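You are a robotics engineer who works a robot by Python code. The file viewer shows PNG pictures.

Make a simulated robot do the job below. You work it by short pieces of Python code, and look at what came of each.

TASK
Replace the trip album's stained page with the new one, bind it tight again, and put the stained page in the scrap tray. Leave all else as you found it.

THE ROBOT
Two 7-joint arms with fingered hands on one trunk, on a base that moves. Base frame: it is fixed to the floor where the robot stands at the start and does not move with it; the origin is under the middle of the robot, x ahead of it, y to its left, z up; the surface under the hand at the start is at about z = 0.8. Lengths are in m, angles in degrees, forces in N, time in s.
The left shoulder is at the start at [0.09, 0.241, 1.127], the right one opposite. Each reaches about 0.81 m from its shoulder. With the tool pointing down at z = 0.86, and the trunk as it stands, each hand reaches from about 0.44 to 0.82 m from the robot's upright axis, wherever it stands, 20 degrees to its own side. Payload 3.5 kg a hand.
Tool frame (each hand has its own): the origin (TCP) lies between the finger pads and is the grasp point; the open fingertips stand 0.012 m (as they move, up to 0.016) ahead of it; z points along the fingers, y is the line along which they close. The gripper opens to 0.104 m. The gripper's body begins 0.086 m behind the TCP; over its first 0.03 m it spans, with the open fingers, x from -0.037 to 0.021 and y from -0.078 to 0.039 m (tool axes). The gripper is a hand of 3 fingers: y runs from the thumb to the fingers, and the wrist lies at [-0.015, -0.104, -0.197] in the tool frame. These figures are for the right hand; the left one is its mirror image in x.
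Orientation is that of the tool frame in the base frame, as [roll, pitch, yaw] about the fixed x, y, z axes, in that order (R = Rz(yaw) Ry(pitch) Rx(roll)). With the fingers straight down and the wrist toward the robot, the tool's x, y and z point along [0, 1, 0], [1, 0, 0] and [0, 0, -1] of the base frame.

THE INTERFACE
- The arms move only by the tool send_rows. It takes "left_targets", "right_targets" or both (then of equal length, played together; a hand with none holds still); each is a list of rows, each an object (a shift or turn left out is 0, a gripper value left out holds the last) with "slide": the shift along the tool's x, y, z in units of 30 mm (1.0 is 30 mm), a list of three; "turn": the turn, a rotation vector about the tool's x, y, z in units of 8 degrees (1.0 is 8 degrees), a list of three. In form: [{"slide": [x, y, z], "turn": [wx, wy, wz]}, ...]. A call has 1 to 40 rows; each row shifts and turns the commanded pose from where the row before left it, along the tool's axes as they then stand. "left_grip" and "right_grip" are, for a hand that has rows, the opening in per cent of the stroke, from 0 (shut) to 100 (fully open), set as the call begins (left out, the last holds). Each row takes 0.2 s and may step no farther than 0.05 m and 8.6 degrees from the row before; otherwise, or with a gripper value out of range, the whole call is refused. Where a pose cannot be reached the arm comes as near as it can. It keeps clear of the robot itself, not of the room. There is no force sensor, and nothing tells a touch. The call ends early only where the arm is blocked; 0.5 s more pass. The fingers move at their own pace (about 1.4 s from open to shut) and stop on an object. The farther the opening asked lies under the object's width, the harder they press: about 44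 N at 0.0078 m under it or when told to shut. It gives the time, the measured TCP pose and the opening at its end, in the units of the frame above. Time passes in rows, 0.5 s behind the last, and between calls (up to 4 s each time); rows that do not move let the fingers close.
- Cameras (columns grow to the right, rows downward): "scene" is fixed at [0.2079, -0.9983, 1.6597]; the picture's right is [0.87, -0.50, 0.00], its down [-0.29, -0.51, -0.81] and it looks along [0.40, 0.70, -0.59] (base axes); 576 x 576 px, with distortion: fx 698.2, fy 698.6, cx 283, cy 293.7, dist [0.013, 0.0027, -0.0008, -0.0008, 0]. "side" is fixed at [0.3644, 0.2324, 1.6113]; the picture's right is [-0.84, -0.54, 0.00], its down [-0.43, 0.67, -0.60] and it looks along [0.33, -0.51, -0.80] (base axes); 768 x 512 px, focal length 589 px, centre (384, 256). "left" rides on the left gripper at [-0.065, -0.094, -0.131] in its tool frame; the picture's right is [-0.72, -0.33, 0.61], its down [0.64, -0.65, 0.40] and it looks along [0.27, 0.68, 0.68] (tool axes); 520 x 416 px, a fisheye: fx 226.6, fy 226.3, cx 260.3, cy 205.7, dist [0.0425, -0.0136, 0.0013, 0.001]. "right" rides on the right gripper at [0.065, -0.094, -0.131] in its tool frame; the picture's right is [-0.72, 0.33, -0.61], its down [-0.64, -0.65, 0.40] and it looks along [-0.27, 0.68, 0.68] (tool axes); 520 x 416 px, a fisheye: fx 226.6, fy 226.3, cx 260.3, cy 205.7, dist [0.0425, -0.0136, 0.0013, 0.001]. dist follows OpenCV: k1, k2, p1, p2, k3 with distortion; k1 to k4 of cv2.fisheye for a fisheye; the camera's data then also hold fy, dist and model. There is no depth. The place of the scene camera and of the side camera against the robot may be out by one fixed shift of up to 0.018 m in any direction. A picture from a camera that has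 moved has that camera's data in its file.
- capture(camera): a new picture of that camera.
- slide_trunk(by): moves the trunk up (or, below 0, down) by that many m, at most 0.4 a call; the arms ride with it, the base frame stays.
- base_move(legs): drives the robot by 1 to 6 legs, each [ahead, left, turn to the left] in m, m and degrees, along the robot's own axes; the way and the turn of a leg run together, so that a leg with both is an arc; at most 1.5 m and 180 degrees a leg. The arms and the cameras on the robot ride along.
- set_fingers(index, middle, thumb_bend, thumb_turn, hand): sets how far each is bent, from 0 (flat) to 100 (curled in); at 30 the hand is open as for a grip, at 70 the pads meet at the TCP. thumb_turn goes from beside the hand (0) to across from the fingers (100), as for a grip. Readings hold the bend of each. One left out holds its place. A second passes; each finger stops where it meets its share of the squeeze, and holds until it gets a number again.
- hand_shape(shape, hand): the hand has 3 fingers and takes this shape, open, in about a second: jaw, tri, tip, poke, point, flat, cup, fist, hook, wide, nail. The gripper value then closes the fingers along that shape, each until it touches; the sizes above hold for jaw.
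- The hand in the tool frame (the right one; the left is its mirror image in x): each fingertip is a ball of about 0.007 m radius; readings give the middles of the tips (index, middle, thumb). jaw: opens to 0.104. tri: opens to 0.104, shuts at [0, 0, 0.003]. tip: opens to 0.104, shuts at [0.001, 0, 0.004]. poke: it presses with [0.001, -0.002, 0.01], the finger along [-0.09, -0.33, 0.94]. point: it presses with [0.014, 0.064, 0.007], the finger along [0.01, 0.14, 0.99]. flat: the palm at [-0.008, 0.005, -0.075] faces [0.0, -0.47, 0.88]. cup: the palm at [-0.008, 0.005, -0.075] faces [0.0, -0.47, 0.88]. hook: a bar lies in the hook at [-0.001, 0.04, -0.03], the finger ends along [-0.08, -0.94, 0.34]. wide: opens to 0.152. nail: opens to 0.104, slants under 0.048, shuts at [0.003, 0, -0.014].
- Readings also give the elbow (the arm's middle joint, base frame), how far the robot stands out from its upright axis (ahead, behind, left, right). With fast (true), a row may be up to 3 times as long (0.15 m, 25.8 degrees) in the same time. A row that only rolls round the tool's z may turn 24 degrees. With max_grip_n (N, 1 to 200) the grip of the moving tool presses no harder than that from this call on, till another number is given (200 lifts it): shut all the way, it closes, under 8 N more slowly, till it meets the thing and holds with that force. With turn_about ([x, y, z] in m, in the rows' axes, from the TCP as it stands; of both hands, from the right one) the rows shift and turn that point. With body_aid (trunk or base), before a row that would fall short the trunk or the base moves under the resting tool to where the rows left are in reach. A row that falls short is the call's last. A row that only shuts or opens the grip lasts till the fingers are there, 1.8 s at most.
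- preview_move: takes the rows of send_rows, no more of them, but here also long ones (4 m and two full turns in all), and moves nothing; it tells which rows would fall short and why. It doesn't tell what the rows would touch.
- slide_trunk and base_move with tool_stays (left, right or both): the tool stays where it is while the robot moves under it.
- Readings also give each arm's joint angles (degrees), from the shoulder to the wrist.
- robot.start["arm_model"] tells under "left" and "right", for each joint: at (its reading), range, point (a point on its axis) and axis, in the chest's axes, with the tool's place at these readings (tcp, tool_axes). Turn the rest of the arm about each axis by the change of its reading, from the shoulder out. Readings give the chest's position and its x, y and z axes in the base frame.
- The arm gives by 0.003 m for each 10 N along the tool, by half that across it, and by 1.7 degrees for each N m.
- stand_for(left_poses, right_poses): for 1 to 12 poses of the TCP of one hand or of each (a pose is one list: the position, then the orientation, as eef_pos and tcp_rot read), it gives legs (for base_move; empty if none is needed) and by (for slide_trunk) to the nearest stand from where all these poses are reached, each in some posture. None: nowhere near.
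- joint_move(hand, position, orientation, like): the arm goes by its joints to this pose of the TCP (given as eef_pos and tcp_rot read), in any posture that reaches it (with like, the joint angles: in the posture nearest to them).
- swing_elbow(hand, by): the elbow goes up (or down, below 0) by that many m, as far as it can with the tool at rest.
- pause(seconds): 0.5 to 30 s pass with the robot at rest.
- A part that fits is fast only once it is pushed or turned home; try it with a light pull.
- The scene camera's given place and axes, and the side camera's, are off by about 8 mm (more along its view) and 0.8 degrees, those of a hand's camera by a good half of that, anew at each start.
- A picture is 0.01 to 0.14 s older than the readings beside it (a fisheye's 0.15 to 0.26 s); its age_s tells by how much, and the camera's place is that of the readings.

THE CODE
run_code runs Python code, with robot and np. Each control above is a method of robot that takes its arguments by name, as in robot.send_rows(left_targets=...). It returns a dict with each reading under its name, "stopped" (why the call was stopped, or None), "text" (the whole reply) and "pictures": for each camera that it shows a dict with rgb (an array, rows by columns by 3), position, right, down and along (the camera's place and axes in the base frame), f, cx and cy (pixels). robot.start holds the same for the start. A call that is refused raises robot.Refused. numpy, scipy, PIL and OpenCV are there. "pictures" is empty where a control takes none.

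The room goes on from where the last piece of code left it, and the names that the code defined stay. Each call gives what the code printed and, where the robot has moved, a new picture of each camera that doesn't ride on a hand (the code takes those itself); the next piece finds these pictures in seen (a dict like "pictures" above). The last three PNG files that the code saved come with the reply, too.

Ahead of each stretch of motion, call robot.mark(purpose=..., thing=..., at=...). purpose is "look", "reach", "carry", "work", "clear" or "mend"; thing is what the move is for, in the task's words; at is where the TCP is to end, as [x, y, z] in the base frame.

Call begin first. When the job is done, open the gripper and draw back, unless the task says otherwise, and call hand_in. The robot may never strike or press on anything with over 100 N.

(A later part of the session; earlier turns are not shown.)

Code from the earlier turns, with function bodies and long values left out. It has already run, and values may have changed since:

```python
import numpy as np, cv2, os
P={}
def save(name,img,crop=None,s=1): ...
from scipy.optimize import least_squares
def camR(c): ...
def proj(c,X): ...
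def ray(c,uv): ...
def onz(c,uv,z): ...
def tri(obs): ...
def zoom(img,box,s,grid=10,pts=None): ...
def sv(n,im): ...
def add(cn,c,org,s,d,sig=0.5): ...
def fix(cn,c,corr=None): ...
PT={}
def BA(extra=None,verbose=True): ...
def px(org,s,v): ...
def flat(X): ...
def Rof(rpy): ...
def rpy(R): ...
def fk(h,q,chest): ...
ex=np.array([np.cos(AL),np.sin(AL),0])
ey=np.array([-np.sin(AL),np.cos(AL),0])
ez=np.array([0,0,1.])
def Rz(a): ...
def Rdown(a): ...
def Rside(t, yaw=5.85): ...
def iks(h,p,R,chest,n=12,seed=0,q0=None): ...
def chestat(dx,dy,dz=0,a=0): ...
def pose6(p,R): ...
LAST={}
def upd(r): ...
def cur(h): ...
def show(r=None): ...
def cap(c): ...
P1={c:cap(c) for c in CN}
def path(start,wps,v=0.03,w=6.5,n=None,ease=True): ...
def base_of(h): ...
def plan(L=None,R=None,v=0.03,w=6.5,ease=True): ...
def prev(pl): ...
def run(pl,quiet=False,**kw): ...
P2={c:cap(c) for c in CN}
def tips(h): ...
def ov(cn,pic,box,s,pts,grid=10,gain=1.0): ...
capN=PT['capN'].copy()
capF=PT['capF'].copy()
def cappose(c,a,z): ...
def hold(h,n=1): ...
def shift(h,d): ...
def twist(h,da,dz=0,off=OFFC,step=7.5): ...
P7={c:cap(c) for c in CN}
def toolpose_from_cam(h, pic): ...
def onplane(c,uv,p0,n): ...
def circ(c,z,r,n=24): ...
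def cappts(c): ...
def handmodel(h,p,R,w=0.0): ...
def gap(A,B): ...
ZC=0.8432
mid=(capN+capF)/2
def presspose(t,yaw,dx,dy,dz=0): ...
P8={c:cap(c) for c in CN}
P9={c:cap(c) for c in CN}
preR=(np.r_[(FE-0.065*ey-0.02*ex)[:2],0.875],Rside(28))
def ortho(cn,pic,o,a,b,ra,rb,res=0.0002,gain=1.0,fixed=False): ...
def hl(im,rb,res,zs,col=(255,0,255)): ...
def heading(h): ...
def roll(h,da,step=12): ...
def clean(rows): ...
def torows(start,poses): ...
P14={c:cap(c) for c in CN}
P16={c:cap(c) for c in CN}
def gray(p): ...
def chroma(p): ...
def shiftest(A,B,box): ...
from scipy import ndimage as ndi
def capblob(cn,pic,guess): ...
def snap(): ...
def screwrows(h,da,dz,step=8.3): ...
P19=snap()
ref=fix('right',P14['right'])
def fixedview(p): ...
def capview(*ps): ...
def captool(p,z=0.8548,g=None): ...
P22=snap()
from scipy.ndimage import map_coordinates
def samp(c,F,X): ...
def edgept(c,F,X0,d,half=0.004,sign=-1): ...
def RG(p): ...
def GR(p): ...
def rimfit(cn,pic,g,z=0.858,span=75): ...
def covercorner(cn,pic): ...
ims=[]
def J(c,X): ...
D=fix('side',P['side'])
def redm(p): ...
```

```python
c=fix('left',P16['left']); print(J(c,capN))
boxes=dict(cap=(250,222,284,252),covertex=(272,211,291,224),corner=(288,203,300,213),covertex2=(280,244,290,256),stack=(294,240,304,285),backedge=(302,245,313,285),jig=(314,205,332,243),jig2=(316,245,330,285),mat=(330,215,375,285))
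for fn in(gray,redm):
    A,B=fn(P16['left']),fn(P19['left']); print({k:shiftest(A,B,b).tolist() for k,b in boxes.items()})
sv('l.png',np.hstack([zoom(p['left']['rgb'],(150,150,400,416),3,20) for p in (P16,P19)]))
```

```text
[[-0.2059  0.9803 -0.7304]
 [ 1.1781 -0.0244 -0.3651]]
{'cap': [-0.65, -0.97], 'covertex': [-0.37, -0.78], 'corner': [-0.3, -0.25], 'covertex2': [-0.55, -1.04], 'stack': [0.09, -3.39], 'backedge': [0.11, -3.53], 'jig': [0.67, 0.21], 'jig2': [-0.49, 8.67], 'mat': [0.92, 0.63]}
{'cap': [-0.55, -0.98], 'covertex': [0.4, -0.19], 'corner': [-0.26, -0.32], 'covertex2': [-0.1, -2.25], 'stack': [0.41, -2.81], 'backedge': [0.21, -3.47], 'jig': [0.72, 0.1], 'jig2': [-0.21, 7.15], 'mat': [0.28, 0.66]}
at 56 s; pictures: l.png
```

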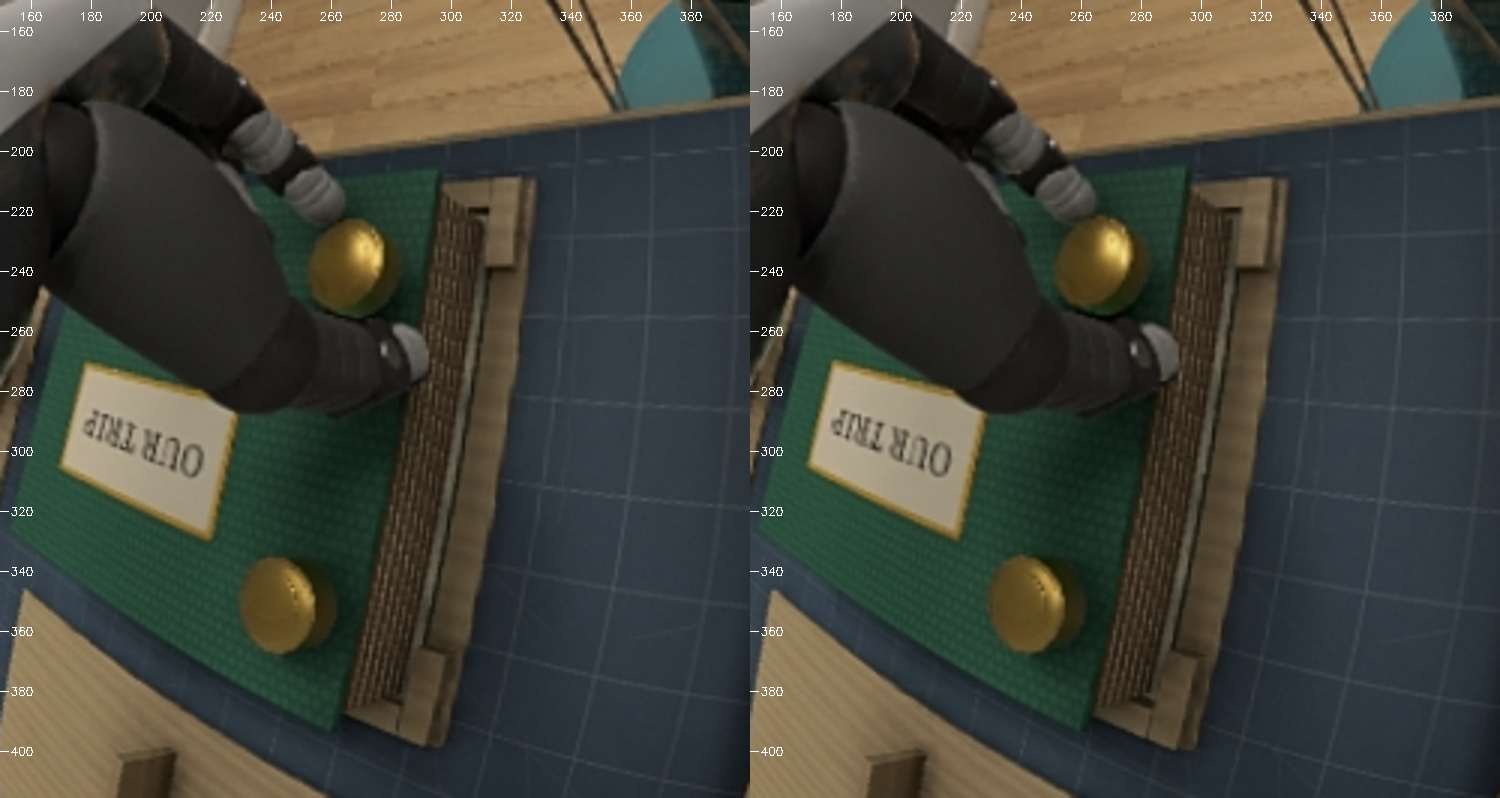

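```python
def GG(p): a=p['rgb'].astype(float); return a[...,1]
def spineedge(cn,pic):
    c=fix(cn,pic); F=GG(pic); A=PT['cA'].copy(); A[2]=ZC
    ts=np.r_[np.linspace(0.002,0.03,15),np.linspace(0.125,0.153,15)]
    e=np.array([edgept(c,F,A+t*ex-0.0005*ey,ey,0.003)[0] for t in ts]); s=(e-A)@ey
    return A,np.median(s[:15]),np.median(s[15:])
for nm,p in(('P2',P2),('P7',P7),('P8',P8),('P9',P9),('P14',P14),('P16',P16),('P19',P19),('P22',P22)):
    try:
        gN,sdN,vN=rimfit('left',p['left'],capN,span=60); gF,sdF,vF=rimfit('left',p['left'],capF,span=60); A,s1,s2=spineedge('left',p['left'])
        eN=s1+(s2-s1)*(0.033-0.016)/0.123; eF=s1+(s2-s1)*(0.123-0.016)/0.123
        print(nm,'N',round(((gN-A)@ey-eN)*1000,2),'F',round(((gF-A)@ey-eF)*1000,2),'spacing',round((gF-gN)@ex*1000,2),'sd',round(sdN*1000,2),round(sdF*1000,2),'par',np.round([vN@ex,vN@ey,vF@ex,vF@ey],2),'edge',np.round([s1*1000,s2*1000],1))
    except Exception as e: print(nm,e)
ims=[]
for nm,p in(('P2',P2),('P8',P8),('P16',P16),('P19',P19)):
    A=PT['cA'].copy(); A[2]=ZC
    im=ortho('left',p['left'],A,ex,ey,(-0.006,0.162),(-0.05,0.008),0.000125,1.6).copy(); im[64,::4]=(255,0,255); im[400,::4]=(255,0,255); cv2.putText(im,nm,(5,450),0,1,(255,255,255),2); ims.append(im)
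sv('l.png',np.vstack(ims))
```

```text
P2 N -13.64 F -13.93 spacing 89.96 sd 0.16 0.19 par [-0.14 -0.64  0.36 -0.64] edge [-0.6 -0.4]
code40:9: RuntimeWarning: invalid value encountered in scalar divide
  return X0+d*(w@t/w.sum()),g[i]
P7 N nan F nan spacing 90.6 sd 0.28 0.19 par [ 0.24 -0.85  0.9  -0.85] edge [-0.2  nan]
P8 N -13.64 F -13.65 spacing 89.64 sd 0.21 0.19 par [-0.01 -0.89  0.67 -0.89] edge [0.3 1.1]
P9 N -14.49 F -15.11 spacing 89.46 sd 0.9 0.35 par [ 0.01 -0.89  0.7  -0.89] edge [1.4 1.7]
P14 N -14.68 F -17.41 spacing 90.31 sd 0.25 0.1 par [-0.7  -0.56 -0.03 -0.55] edge [1.3 0. ]
P16 N -15.1 F -14.99 spacing 90.78 sd 0.14 0.09 par [-0.33 -0.83  0.33 -0.83] edge [ 1.7 -1.1]
P19 N -16.23 F -18.37 spacing 90.88 sd 0.43 0.12 par [-0.33 -0.83  0.34 -0.83] edge [0.2 1.3]
P22 N -16.02 F -15.46 spacing 92.02 sd 0.51 0.1 par [-0.31 -0.81  0.36 -0.81] edge [0.  0.6]
at 56 s; pictures: l.png
```

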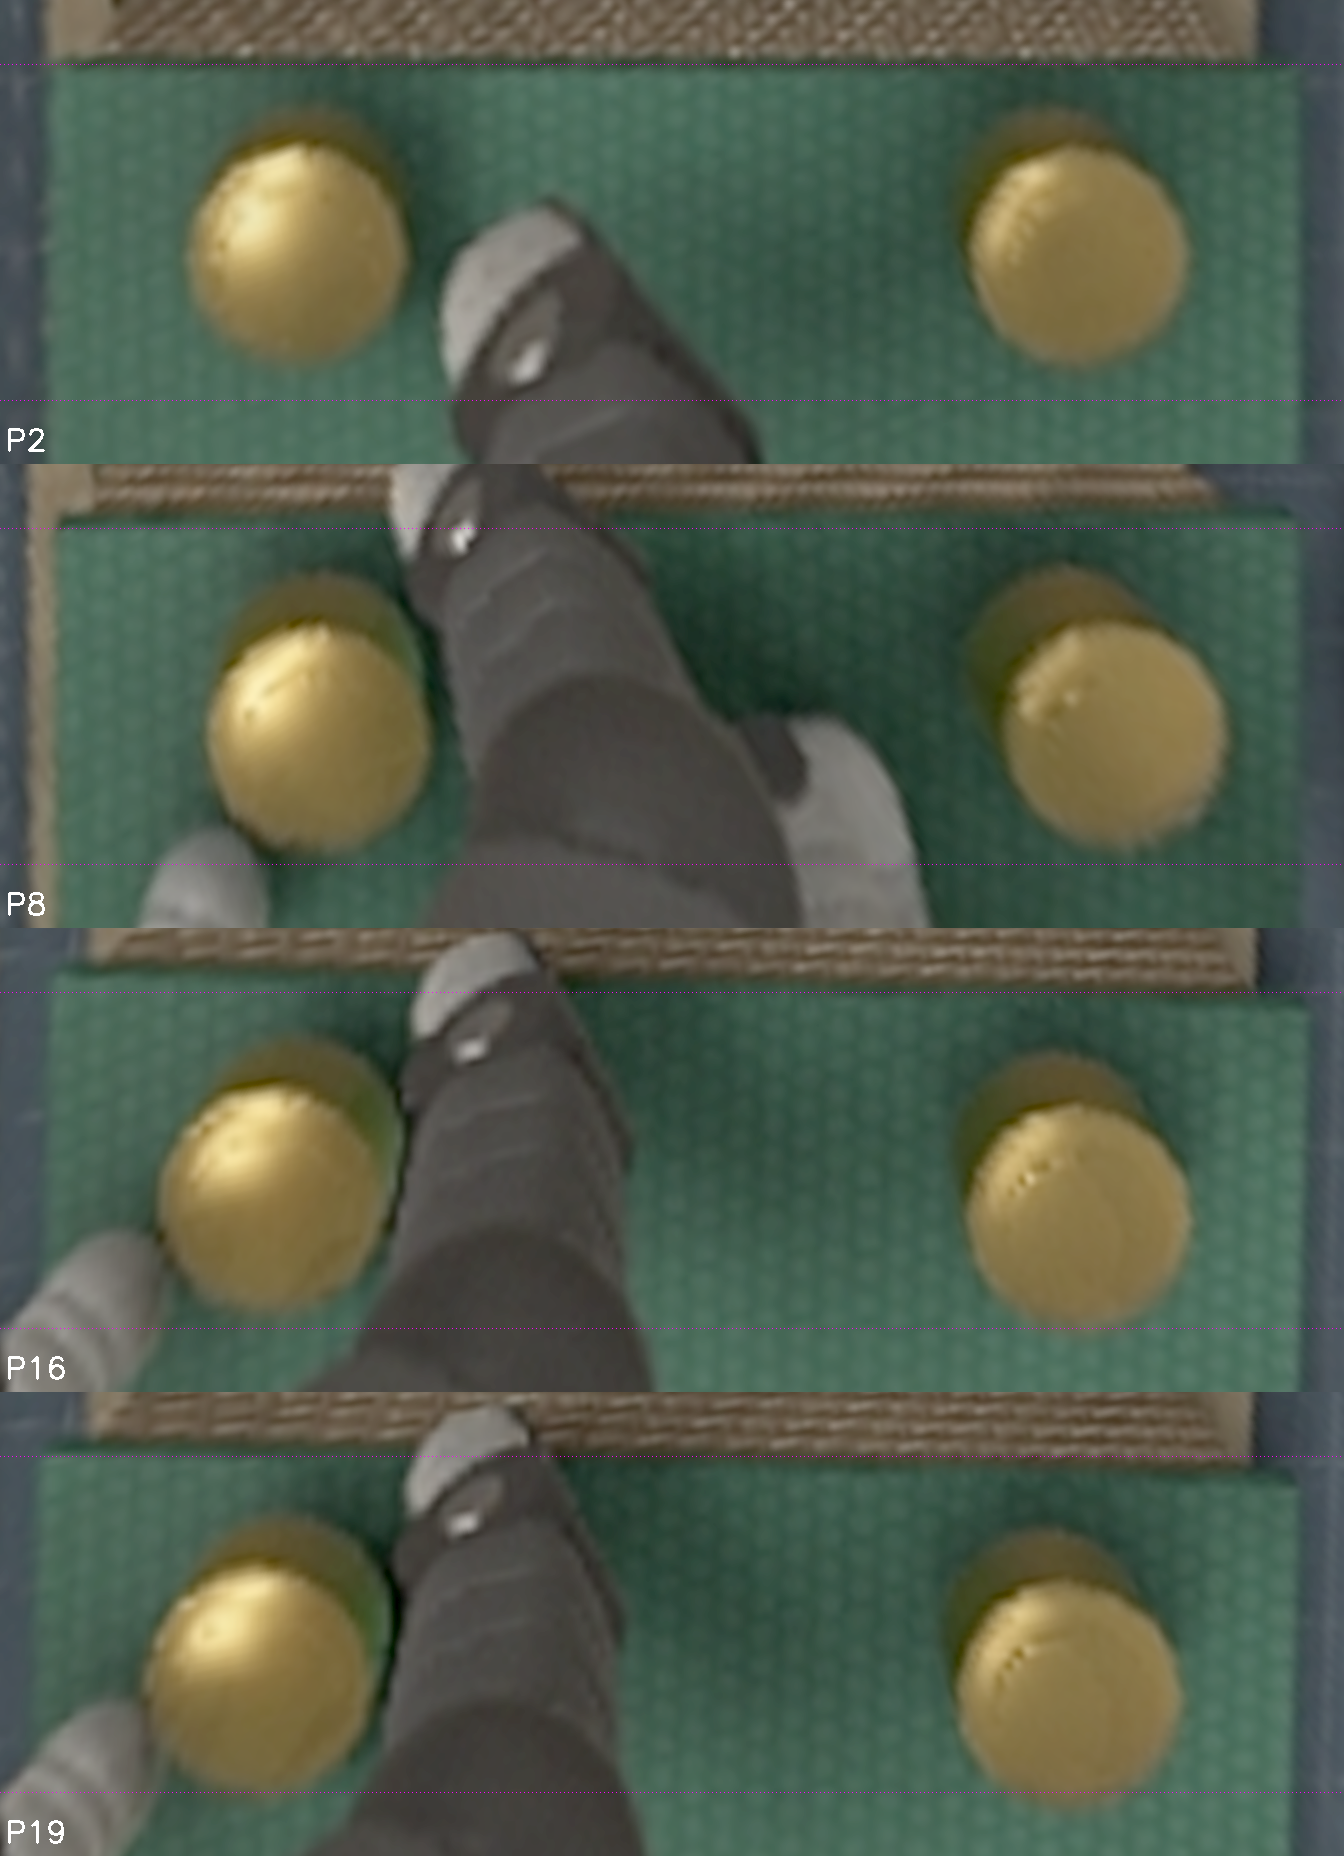

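```python
def presspose(t,yaw,dx,dy,dz=0):
    R=Rside(t,yaw); c=mid+dx*ex+dy*ey+[0,0,0.007+dz]
    return (c-R@np.array([-0.0025,0.003,0.004]),R)
def lmodel(p,R,w=0.018):
    A=handmodel('left',p,R,w); keep=np.ones(len(A[1]),bool); keep[18:30]=False   # middle finger curled in
    ex_=np.array([p+R@np.array(q) for q in[(0.012,0.02,-0.035),(0.01,0.0,-0.04),(0.009,-0.003,-0.058)]])
    return np.vstack([A[0][keep],ex_]),np.r_[A[1][keep],.01,.01,.008]
for t in(45,52):
  for yaw in(10,25,35):
    for dx in(-0.014,-0.008):
      pr=presspose(t,yaw,dx,-0.004); B=handmodel('right',*pr)
      print(t,yaw,dx,[(a,round(float(gap(lmodel(*cappose(capN,a,0.86)),B)),3)) for a in(-137,-125,-115)])
```

```text
45 10 -0.014 [(-137, 0.002), (-125, 0.006), (-115, 0.003)]
45 10 -0.008 [(-137, 0.006), (-125, 0.011), (-115, 0.008)]
45 25 -0.014 [(-137, -0.01), (-125, 0.006), (-115, 0.008)]
45 25 -0.008 [(-137, -0.006), (-125, 0.01), (-115, 0.013)]
45 35 -0.014 [(-137, -0.02), (-125, -0.003), (-115, 0.008)]
45 35 -0.008 [(-137, -0.016), (-125, 0.001), (-115, 0.013)]
52 10 -0.014 [(-137, -0.014), (-125, -0.002), (-115, -0.003)]
52 10 -0.008 [(-137, -0.011), (-125, 0.002), (-115, 0.001)]
52 25 -0.014 [(-137, -0.029), (-125, -0.013), (-115, 0.001)]
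52 25 -0.008 [(-137, -0.026), (-125, -0.008), (-115, 0.006)]
52 35 -0.014 [(-137, -0.039), (-125, -0.023), (-115, -0.009)]
52 35 -0.008 [(-137, -0.035), (-125, -0.019), (-115, -0.005)]
at 56 s; pictures: none, as the robot has not moved
```

```python
def settle(pl,n=1):
    return {h:p+[p[-1]]*n for h,p in pl.items()}
pr=presspose(45,16,-0.009,-0.003,0.004)
p,R=base_of('left'); lp=(p+R@np.array([0,-0.002,0])+[0,0,-0.003],Rdown(-123))
pl=plan(L=[lp],R=[(pr[0]-0.07*ey+[0,0,0.03],Rside(40,14)),pr]); prev(pl)
robot.mark(purpose='reach',thing='album spine, to hold it down',at=pr[0].tolist())
run(pl,right_grip=0,left_grip=0,max_grip_n=30)
robot.mark(purpose='work',thing='album spine, to hold it down',at=shift('right',[0,0,-0.011])[0].tolist())
run(settle(plan(R=[shift('right',[0,0,-0.011])],v=0.004)))
print(LAST['left_fingertips'],LAST['right_fingertips'],LAST['left_eef_pos'],base_of('left')[0])
P23=snap()
sv('l.png',ov('left',P23['left'],(180,170,360,390),5,[]))
sv('r.png',ov('right',P23['right'],(150,150,360,350),5,[]))
```

```text
9 rows: every row is in reach
left fingertips at the last pose, as now bent (base frame): [[0.507, -0.14, 0.853], [0.523, -0.131, 0.916], [0.526, -0.111, 0.855]]
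right fingertips at the last pose, as now bent (base frame): [[0.563, -0.137, 0.842], [0.546, -0.142, 0.842], [0.549, -0.111, 0.873]]
left pos [ 0.5147 -0.1292  0.8578] err mm [-0.2 -0.6  0.3] deg [0.4 0.2 0.1] w 0.0118 bend [65.0, 100.0, 62.0, 100.0] q [ 91   7 -92  93 107 -62 -51]
right pos [ 0.5534 -0.1284  0.8588] err mm [-1.8 -1.  -0.3] deg [-0.2  0.1  0.1] w 0.0 bend [71.0, 72.0, 73.0, 100.0] q [-53 146  48 125  97 -49 160]
right pos [ 0.5559 -0.1258  0.8541] err mm [0.7 1.6 6. ] deg [ 0.  -0.1  0.1] w 0.0 bend [71.0, 74.0, 71.0, 100.0] q [-53 147  47 124  96 -48 160]
[[0.0002, 0.0134, 0.0035], [0.0088, -0.0023, -0.058], [-0.0029, -0.0173, 0.0034]] [[0.0063, 0.0013, 0.0029], [-0.0109, -0.0038, -0.0007], [-0.0011, -0.0038, 0.001]] [0.5158, -0.1286, 0.8566] [ 0.5149 -0.1286  0.8575]
left cam-cmd mm [ 2.4 -0.2  1.6] [ 0.07 -0.03  0.05] | right cam-cmd mm [-0.2 -0.8  5.1] [-0.19  0.18  0.17] |
at 60 s; pictures: scene, side, l.png, r.png
```

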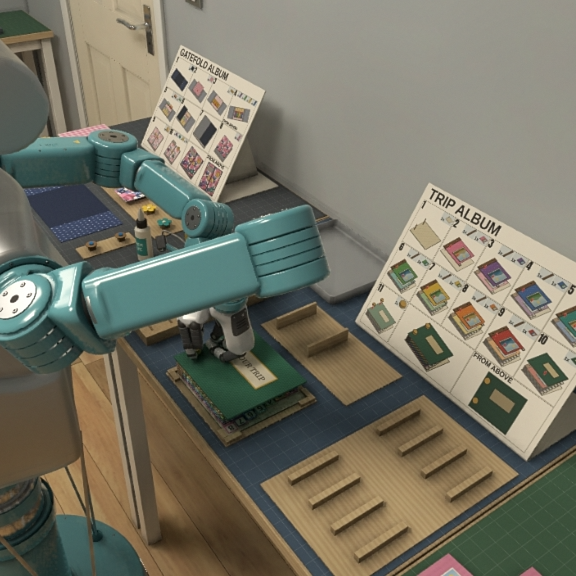

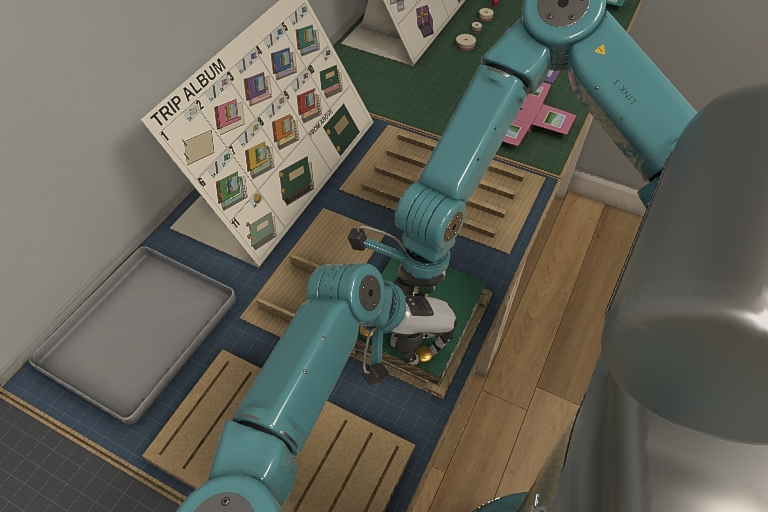

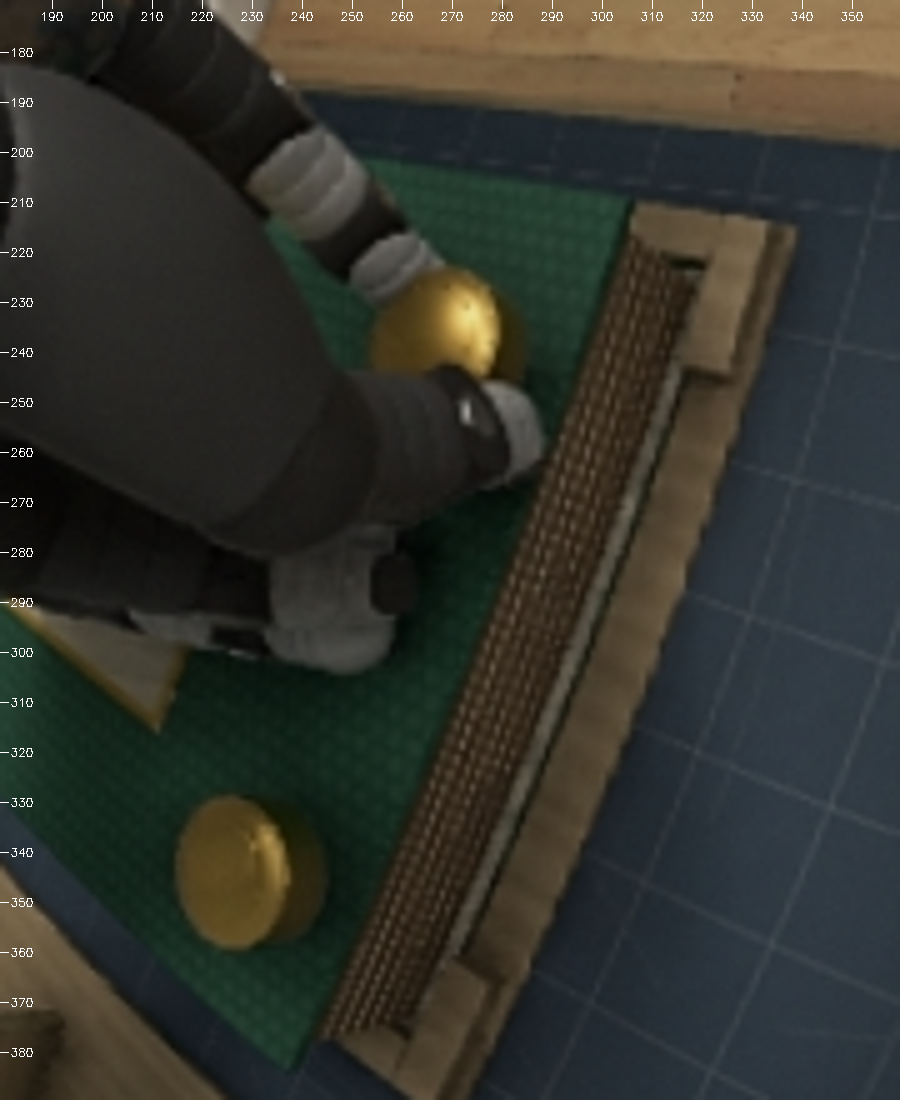

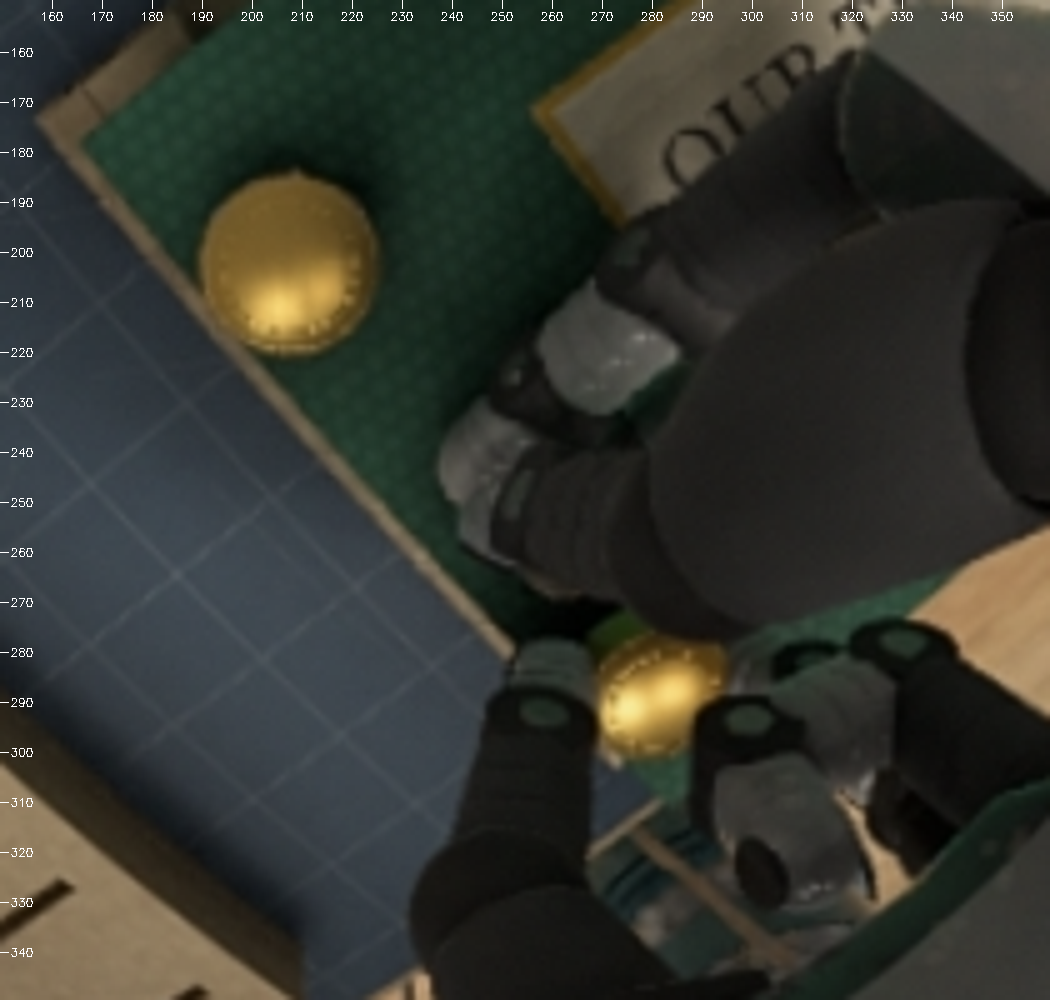

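```python
robot.mark(purpose='work',thing='near cap of the trip album',at=shift('left',[0,0,0.010])[0].tolist())
run(settle(plan(L=[shift('left',[0,0,0.010])],v=0.0021,ease=False),2))
print(LAST['left_fingertips'],LAST['right_eef_pos'],LAST['right_fingertips'])
P24=snap()
sv('l.png',np.hstack([ov('left',p['left'],(190,170,350,390),5,[]) for p in (P23,P24)]))
sv('r.png',np.hstack([ov('right',p['right'],(170,170,340,340),5,[]) for p in (P23,P24)]))
```

```text
left pos [ 0.5157 -0.1284  0.8607] err mm [ 0.8  0.2 -6.8] deg [ 0.5  0.2 -0. ] w 0.0115 bend [64.0, 100.0, 62.0, 100.0] q [ 91   7 -91  93 108 -62 -50]
[[0.0008, 0.0132, 0.0034], [0.0088, -0.0023, -0.058], [-0.0029, -0.0173, 0.0034]] [0.5566, -0.1267, 0.8543] [[0.0063, 0.0013, 0.0029], [-0.0107, -0.0054, -0.0007], [-0.0011, -0.0038, 0.001]]
left cam-cmd mm [ 1.2  0.3 -8.4] [0.38 0.21 0.05] | right cam-cmd mm [ 1.  -1.8  6.5] [0.05 0.05 0.04] |
at 62 s; pictures: scene, side, l.png, r.png
```

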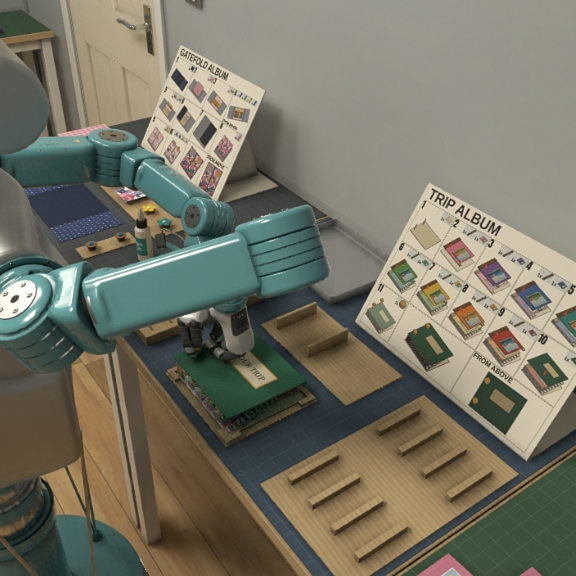

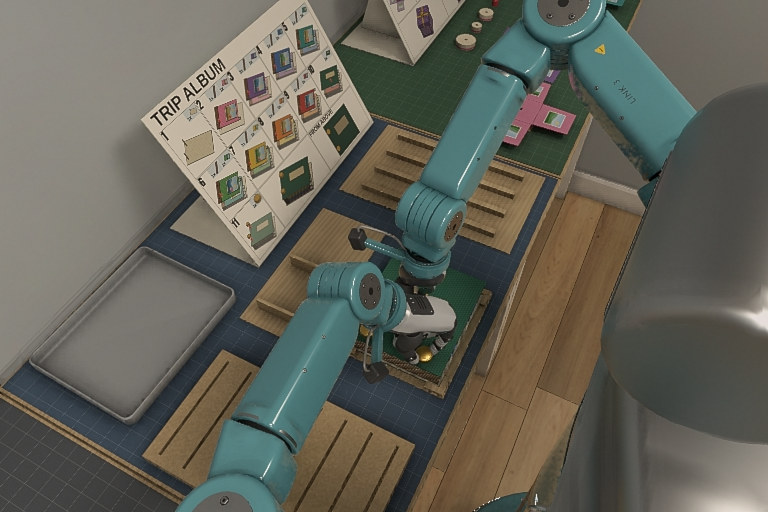

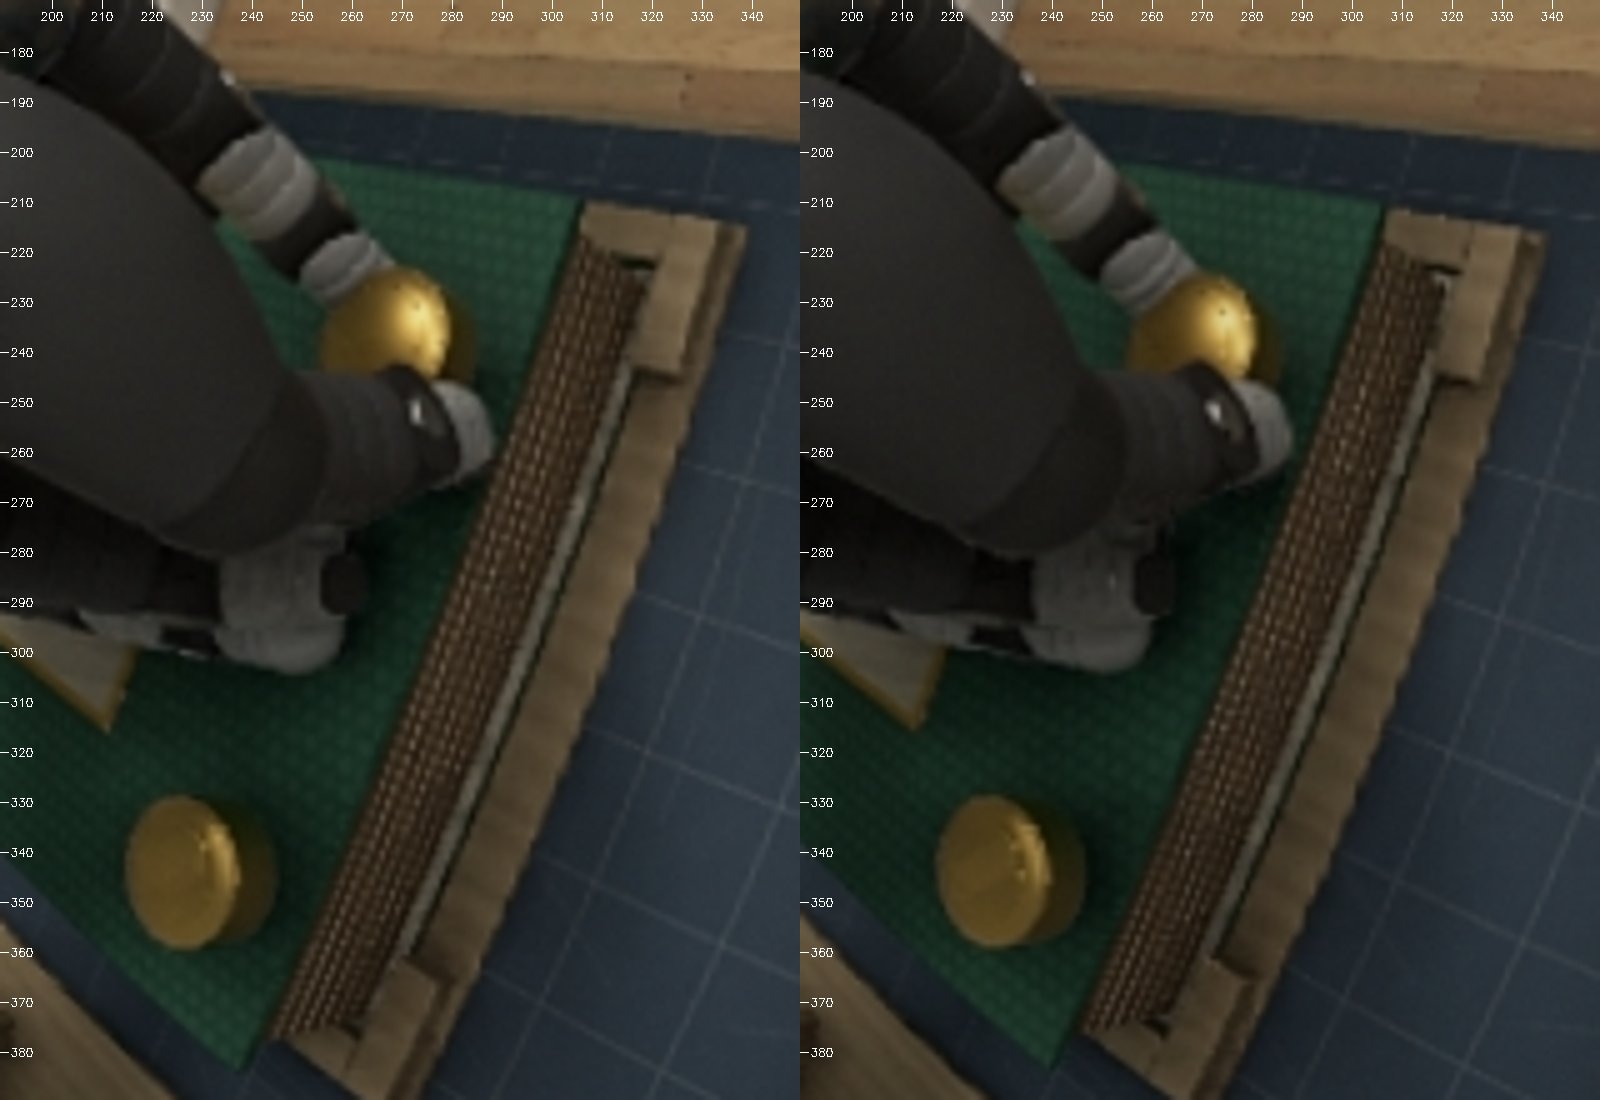

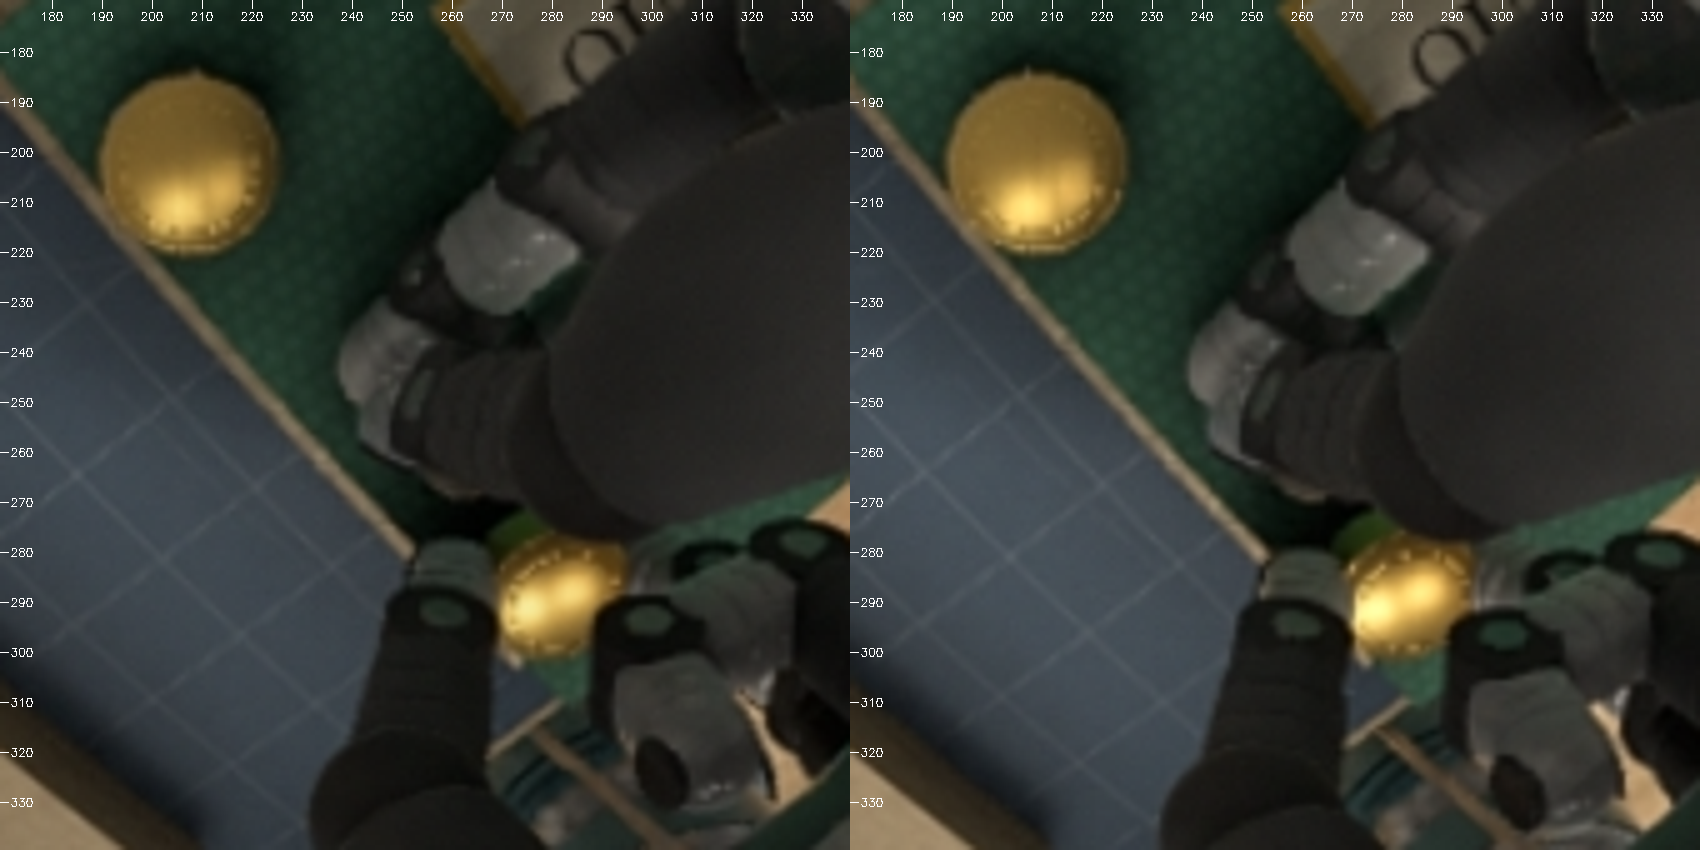

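```python
robot.mark(purpose='clear',thing='album spine',at=preR[0].tolist())
p0,R0=base_of('right'); l0=shift('left',[0,0,-0.0095])
plR=[(p0,R0),(p0+[0,0,0.003],R0)]; plR+=path(plR[-1],[(p0+[0,0,0.025]-0.005*ey,R0),(p0+[0,0,0.042]-0.12*ey,Rside(35,8)),preR])
pl={'right':plR,'left':[shift('left',[0,0,-0.005])]+[l0]*(len(plR)-1)}
run(pl,right_grip=28,max_grip_n=12)
print(base_of('left')[0],heading('left'))
for a in(125,135,145): 
    r=robot.preview_move(left_targets=torows(base_of('left'),roll('left',a,14)['left'])); print(a-123,r['text'][:200])
```

```text
right pos [ 0.5685 -0.3566  0.8758] err mm [-0.1  0.4  0.8] deg [0.1 0.  0. ] w 0.0291 bend [59.0, 58.0, 58.0, 100.0] q [-43  89  41 115 108 -69 108]
left pos [ 0.5152 -0.1286  0.8573] err mm [ 0.3  0.  -0.7] deg [ 0.   0.2 -0.1] w 0.0141 bend [63.0, 100.0, 62.0, 100.0] q [ 90   7 -91  93 107 -62 -51]
[ 0.5149 -0.1286  0.858 ] -123.00000000000003
2 every row is in reach
left fingertips at the last pose, as now bent (base frame): [[0.529, -0.127, 0.853], [0.512, -0.119, 0.916], [0.497, -0.129, 0.855]]
12 every row is in reach
left fingertips at the last pose, as now bent (base frame): [[0.528, -0.125, 0.853], [0.51, -0.12, 0.916], [0.497, -0.132, 0.855]]
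22 every row is in reach
left fingertips at the last pose, as now bent (base frame): [[0.528, -0.123, 0.853], [0.509, -0.121, 0.916], [0.498, -0.135, 0.855]]
at 65 s; pictures: scene, side
```

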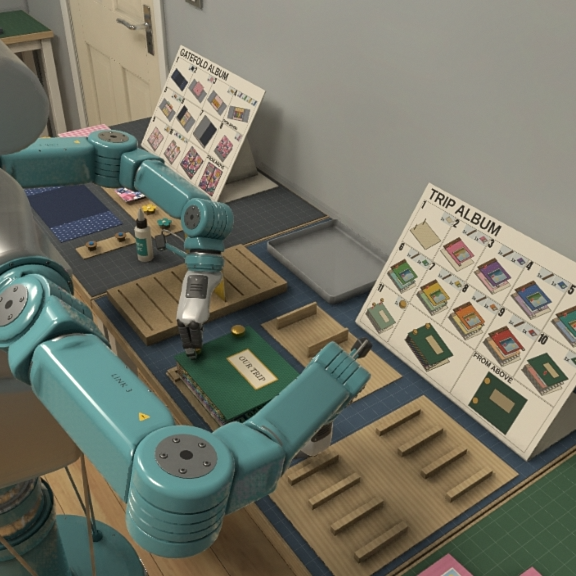

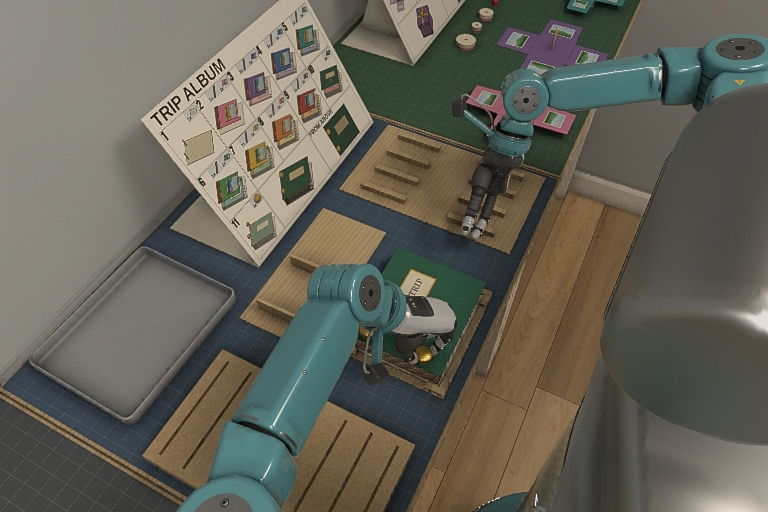

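```python
def stroke(da,lift=0.0,step=14,pre=0):
    p,R=base_of('left'); out=[(p,R)]*pre; tail=2 if lift else 0; sg=np.sign(da)
    a1=da-sg*tail*7
    out+=roll('left',a1,step)['left'] if not tail else [(p,Rz(a)@R) for a in np.cumsum(np.r_[0.6,np.ones(int(np.ceil(abs(a1)/step)))])/(0.6+np.ceil(abs(a1)/step))*a1]
    for i in range(tail): out.append((p+[0,0,lift*(i+1)/tail],Rz(a1+sg*7*(i+1))@R))
    return {'left':out}
upd(robot.pause(seconds=0.5)) if False else None
Pref=snap(); ref=fix('right',Pref['right'])
robot.mark(purpose='work',thing='near cap of the trip album',at=base_of('left')[0].tolist())
run(settle(stroke(135,0.003),2)); TURN=472+135; print(LAST['left_fingertips'])
P25=snap()
capview(Pref,P25)
sv('l.png',ov('left',P25['left'],(215,165,365,315),7,[],gain=1.3))
```

```text
left cam-cmd mm [0.9 0.7 0.4] [ 0.25  0.08 -0.05] | right cam-cmd mm [ 0.1 -0.6 -0.9] [0.13 0.18 0.19] | 
left pos [ 0.5168 -0.1282  0.8597] err mm [ 1.9  0.4 -1.3] deg [ 0.  -0.1  0. ] w 0.0141 bend [63.0, 100.0, 62.0, 100.0] q [  85   -9  -94  111   42 -115  118]
[[-0.0003, 0.0136, 0.0052], [0.0095, -0.0031, -0.0578], [0.0013, -0.0176, 0.0029]]
left cam-cmd mm [ 3.1  1.4 -1.3] [ 0.03 -0.03  0.03] | right cam-cmd mm [ 0.1 -0.6 -1.1] [0.06 0.2  0.17] |
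at 68 s; pictures: scene, side, r.png, l.png
```

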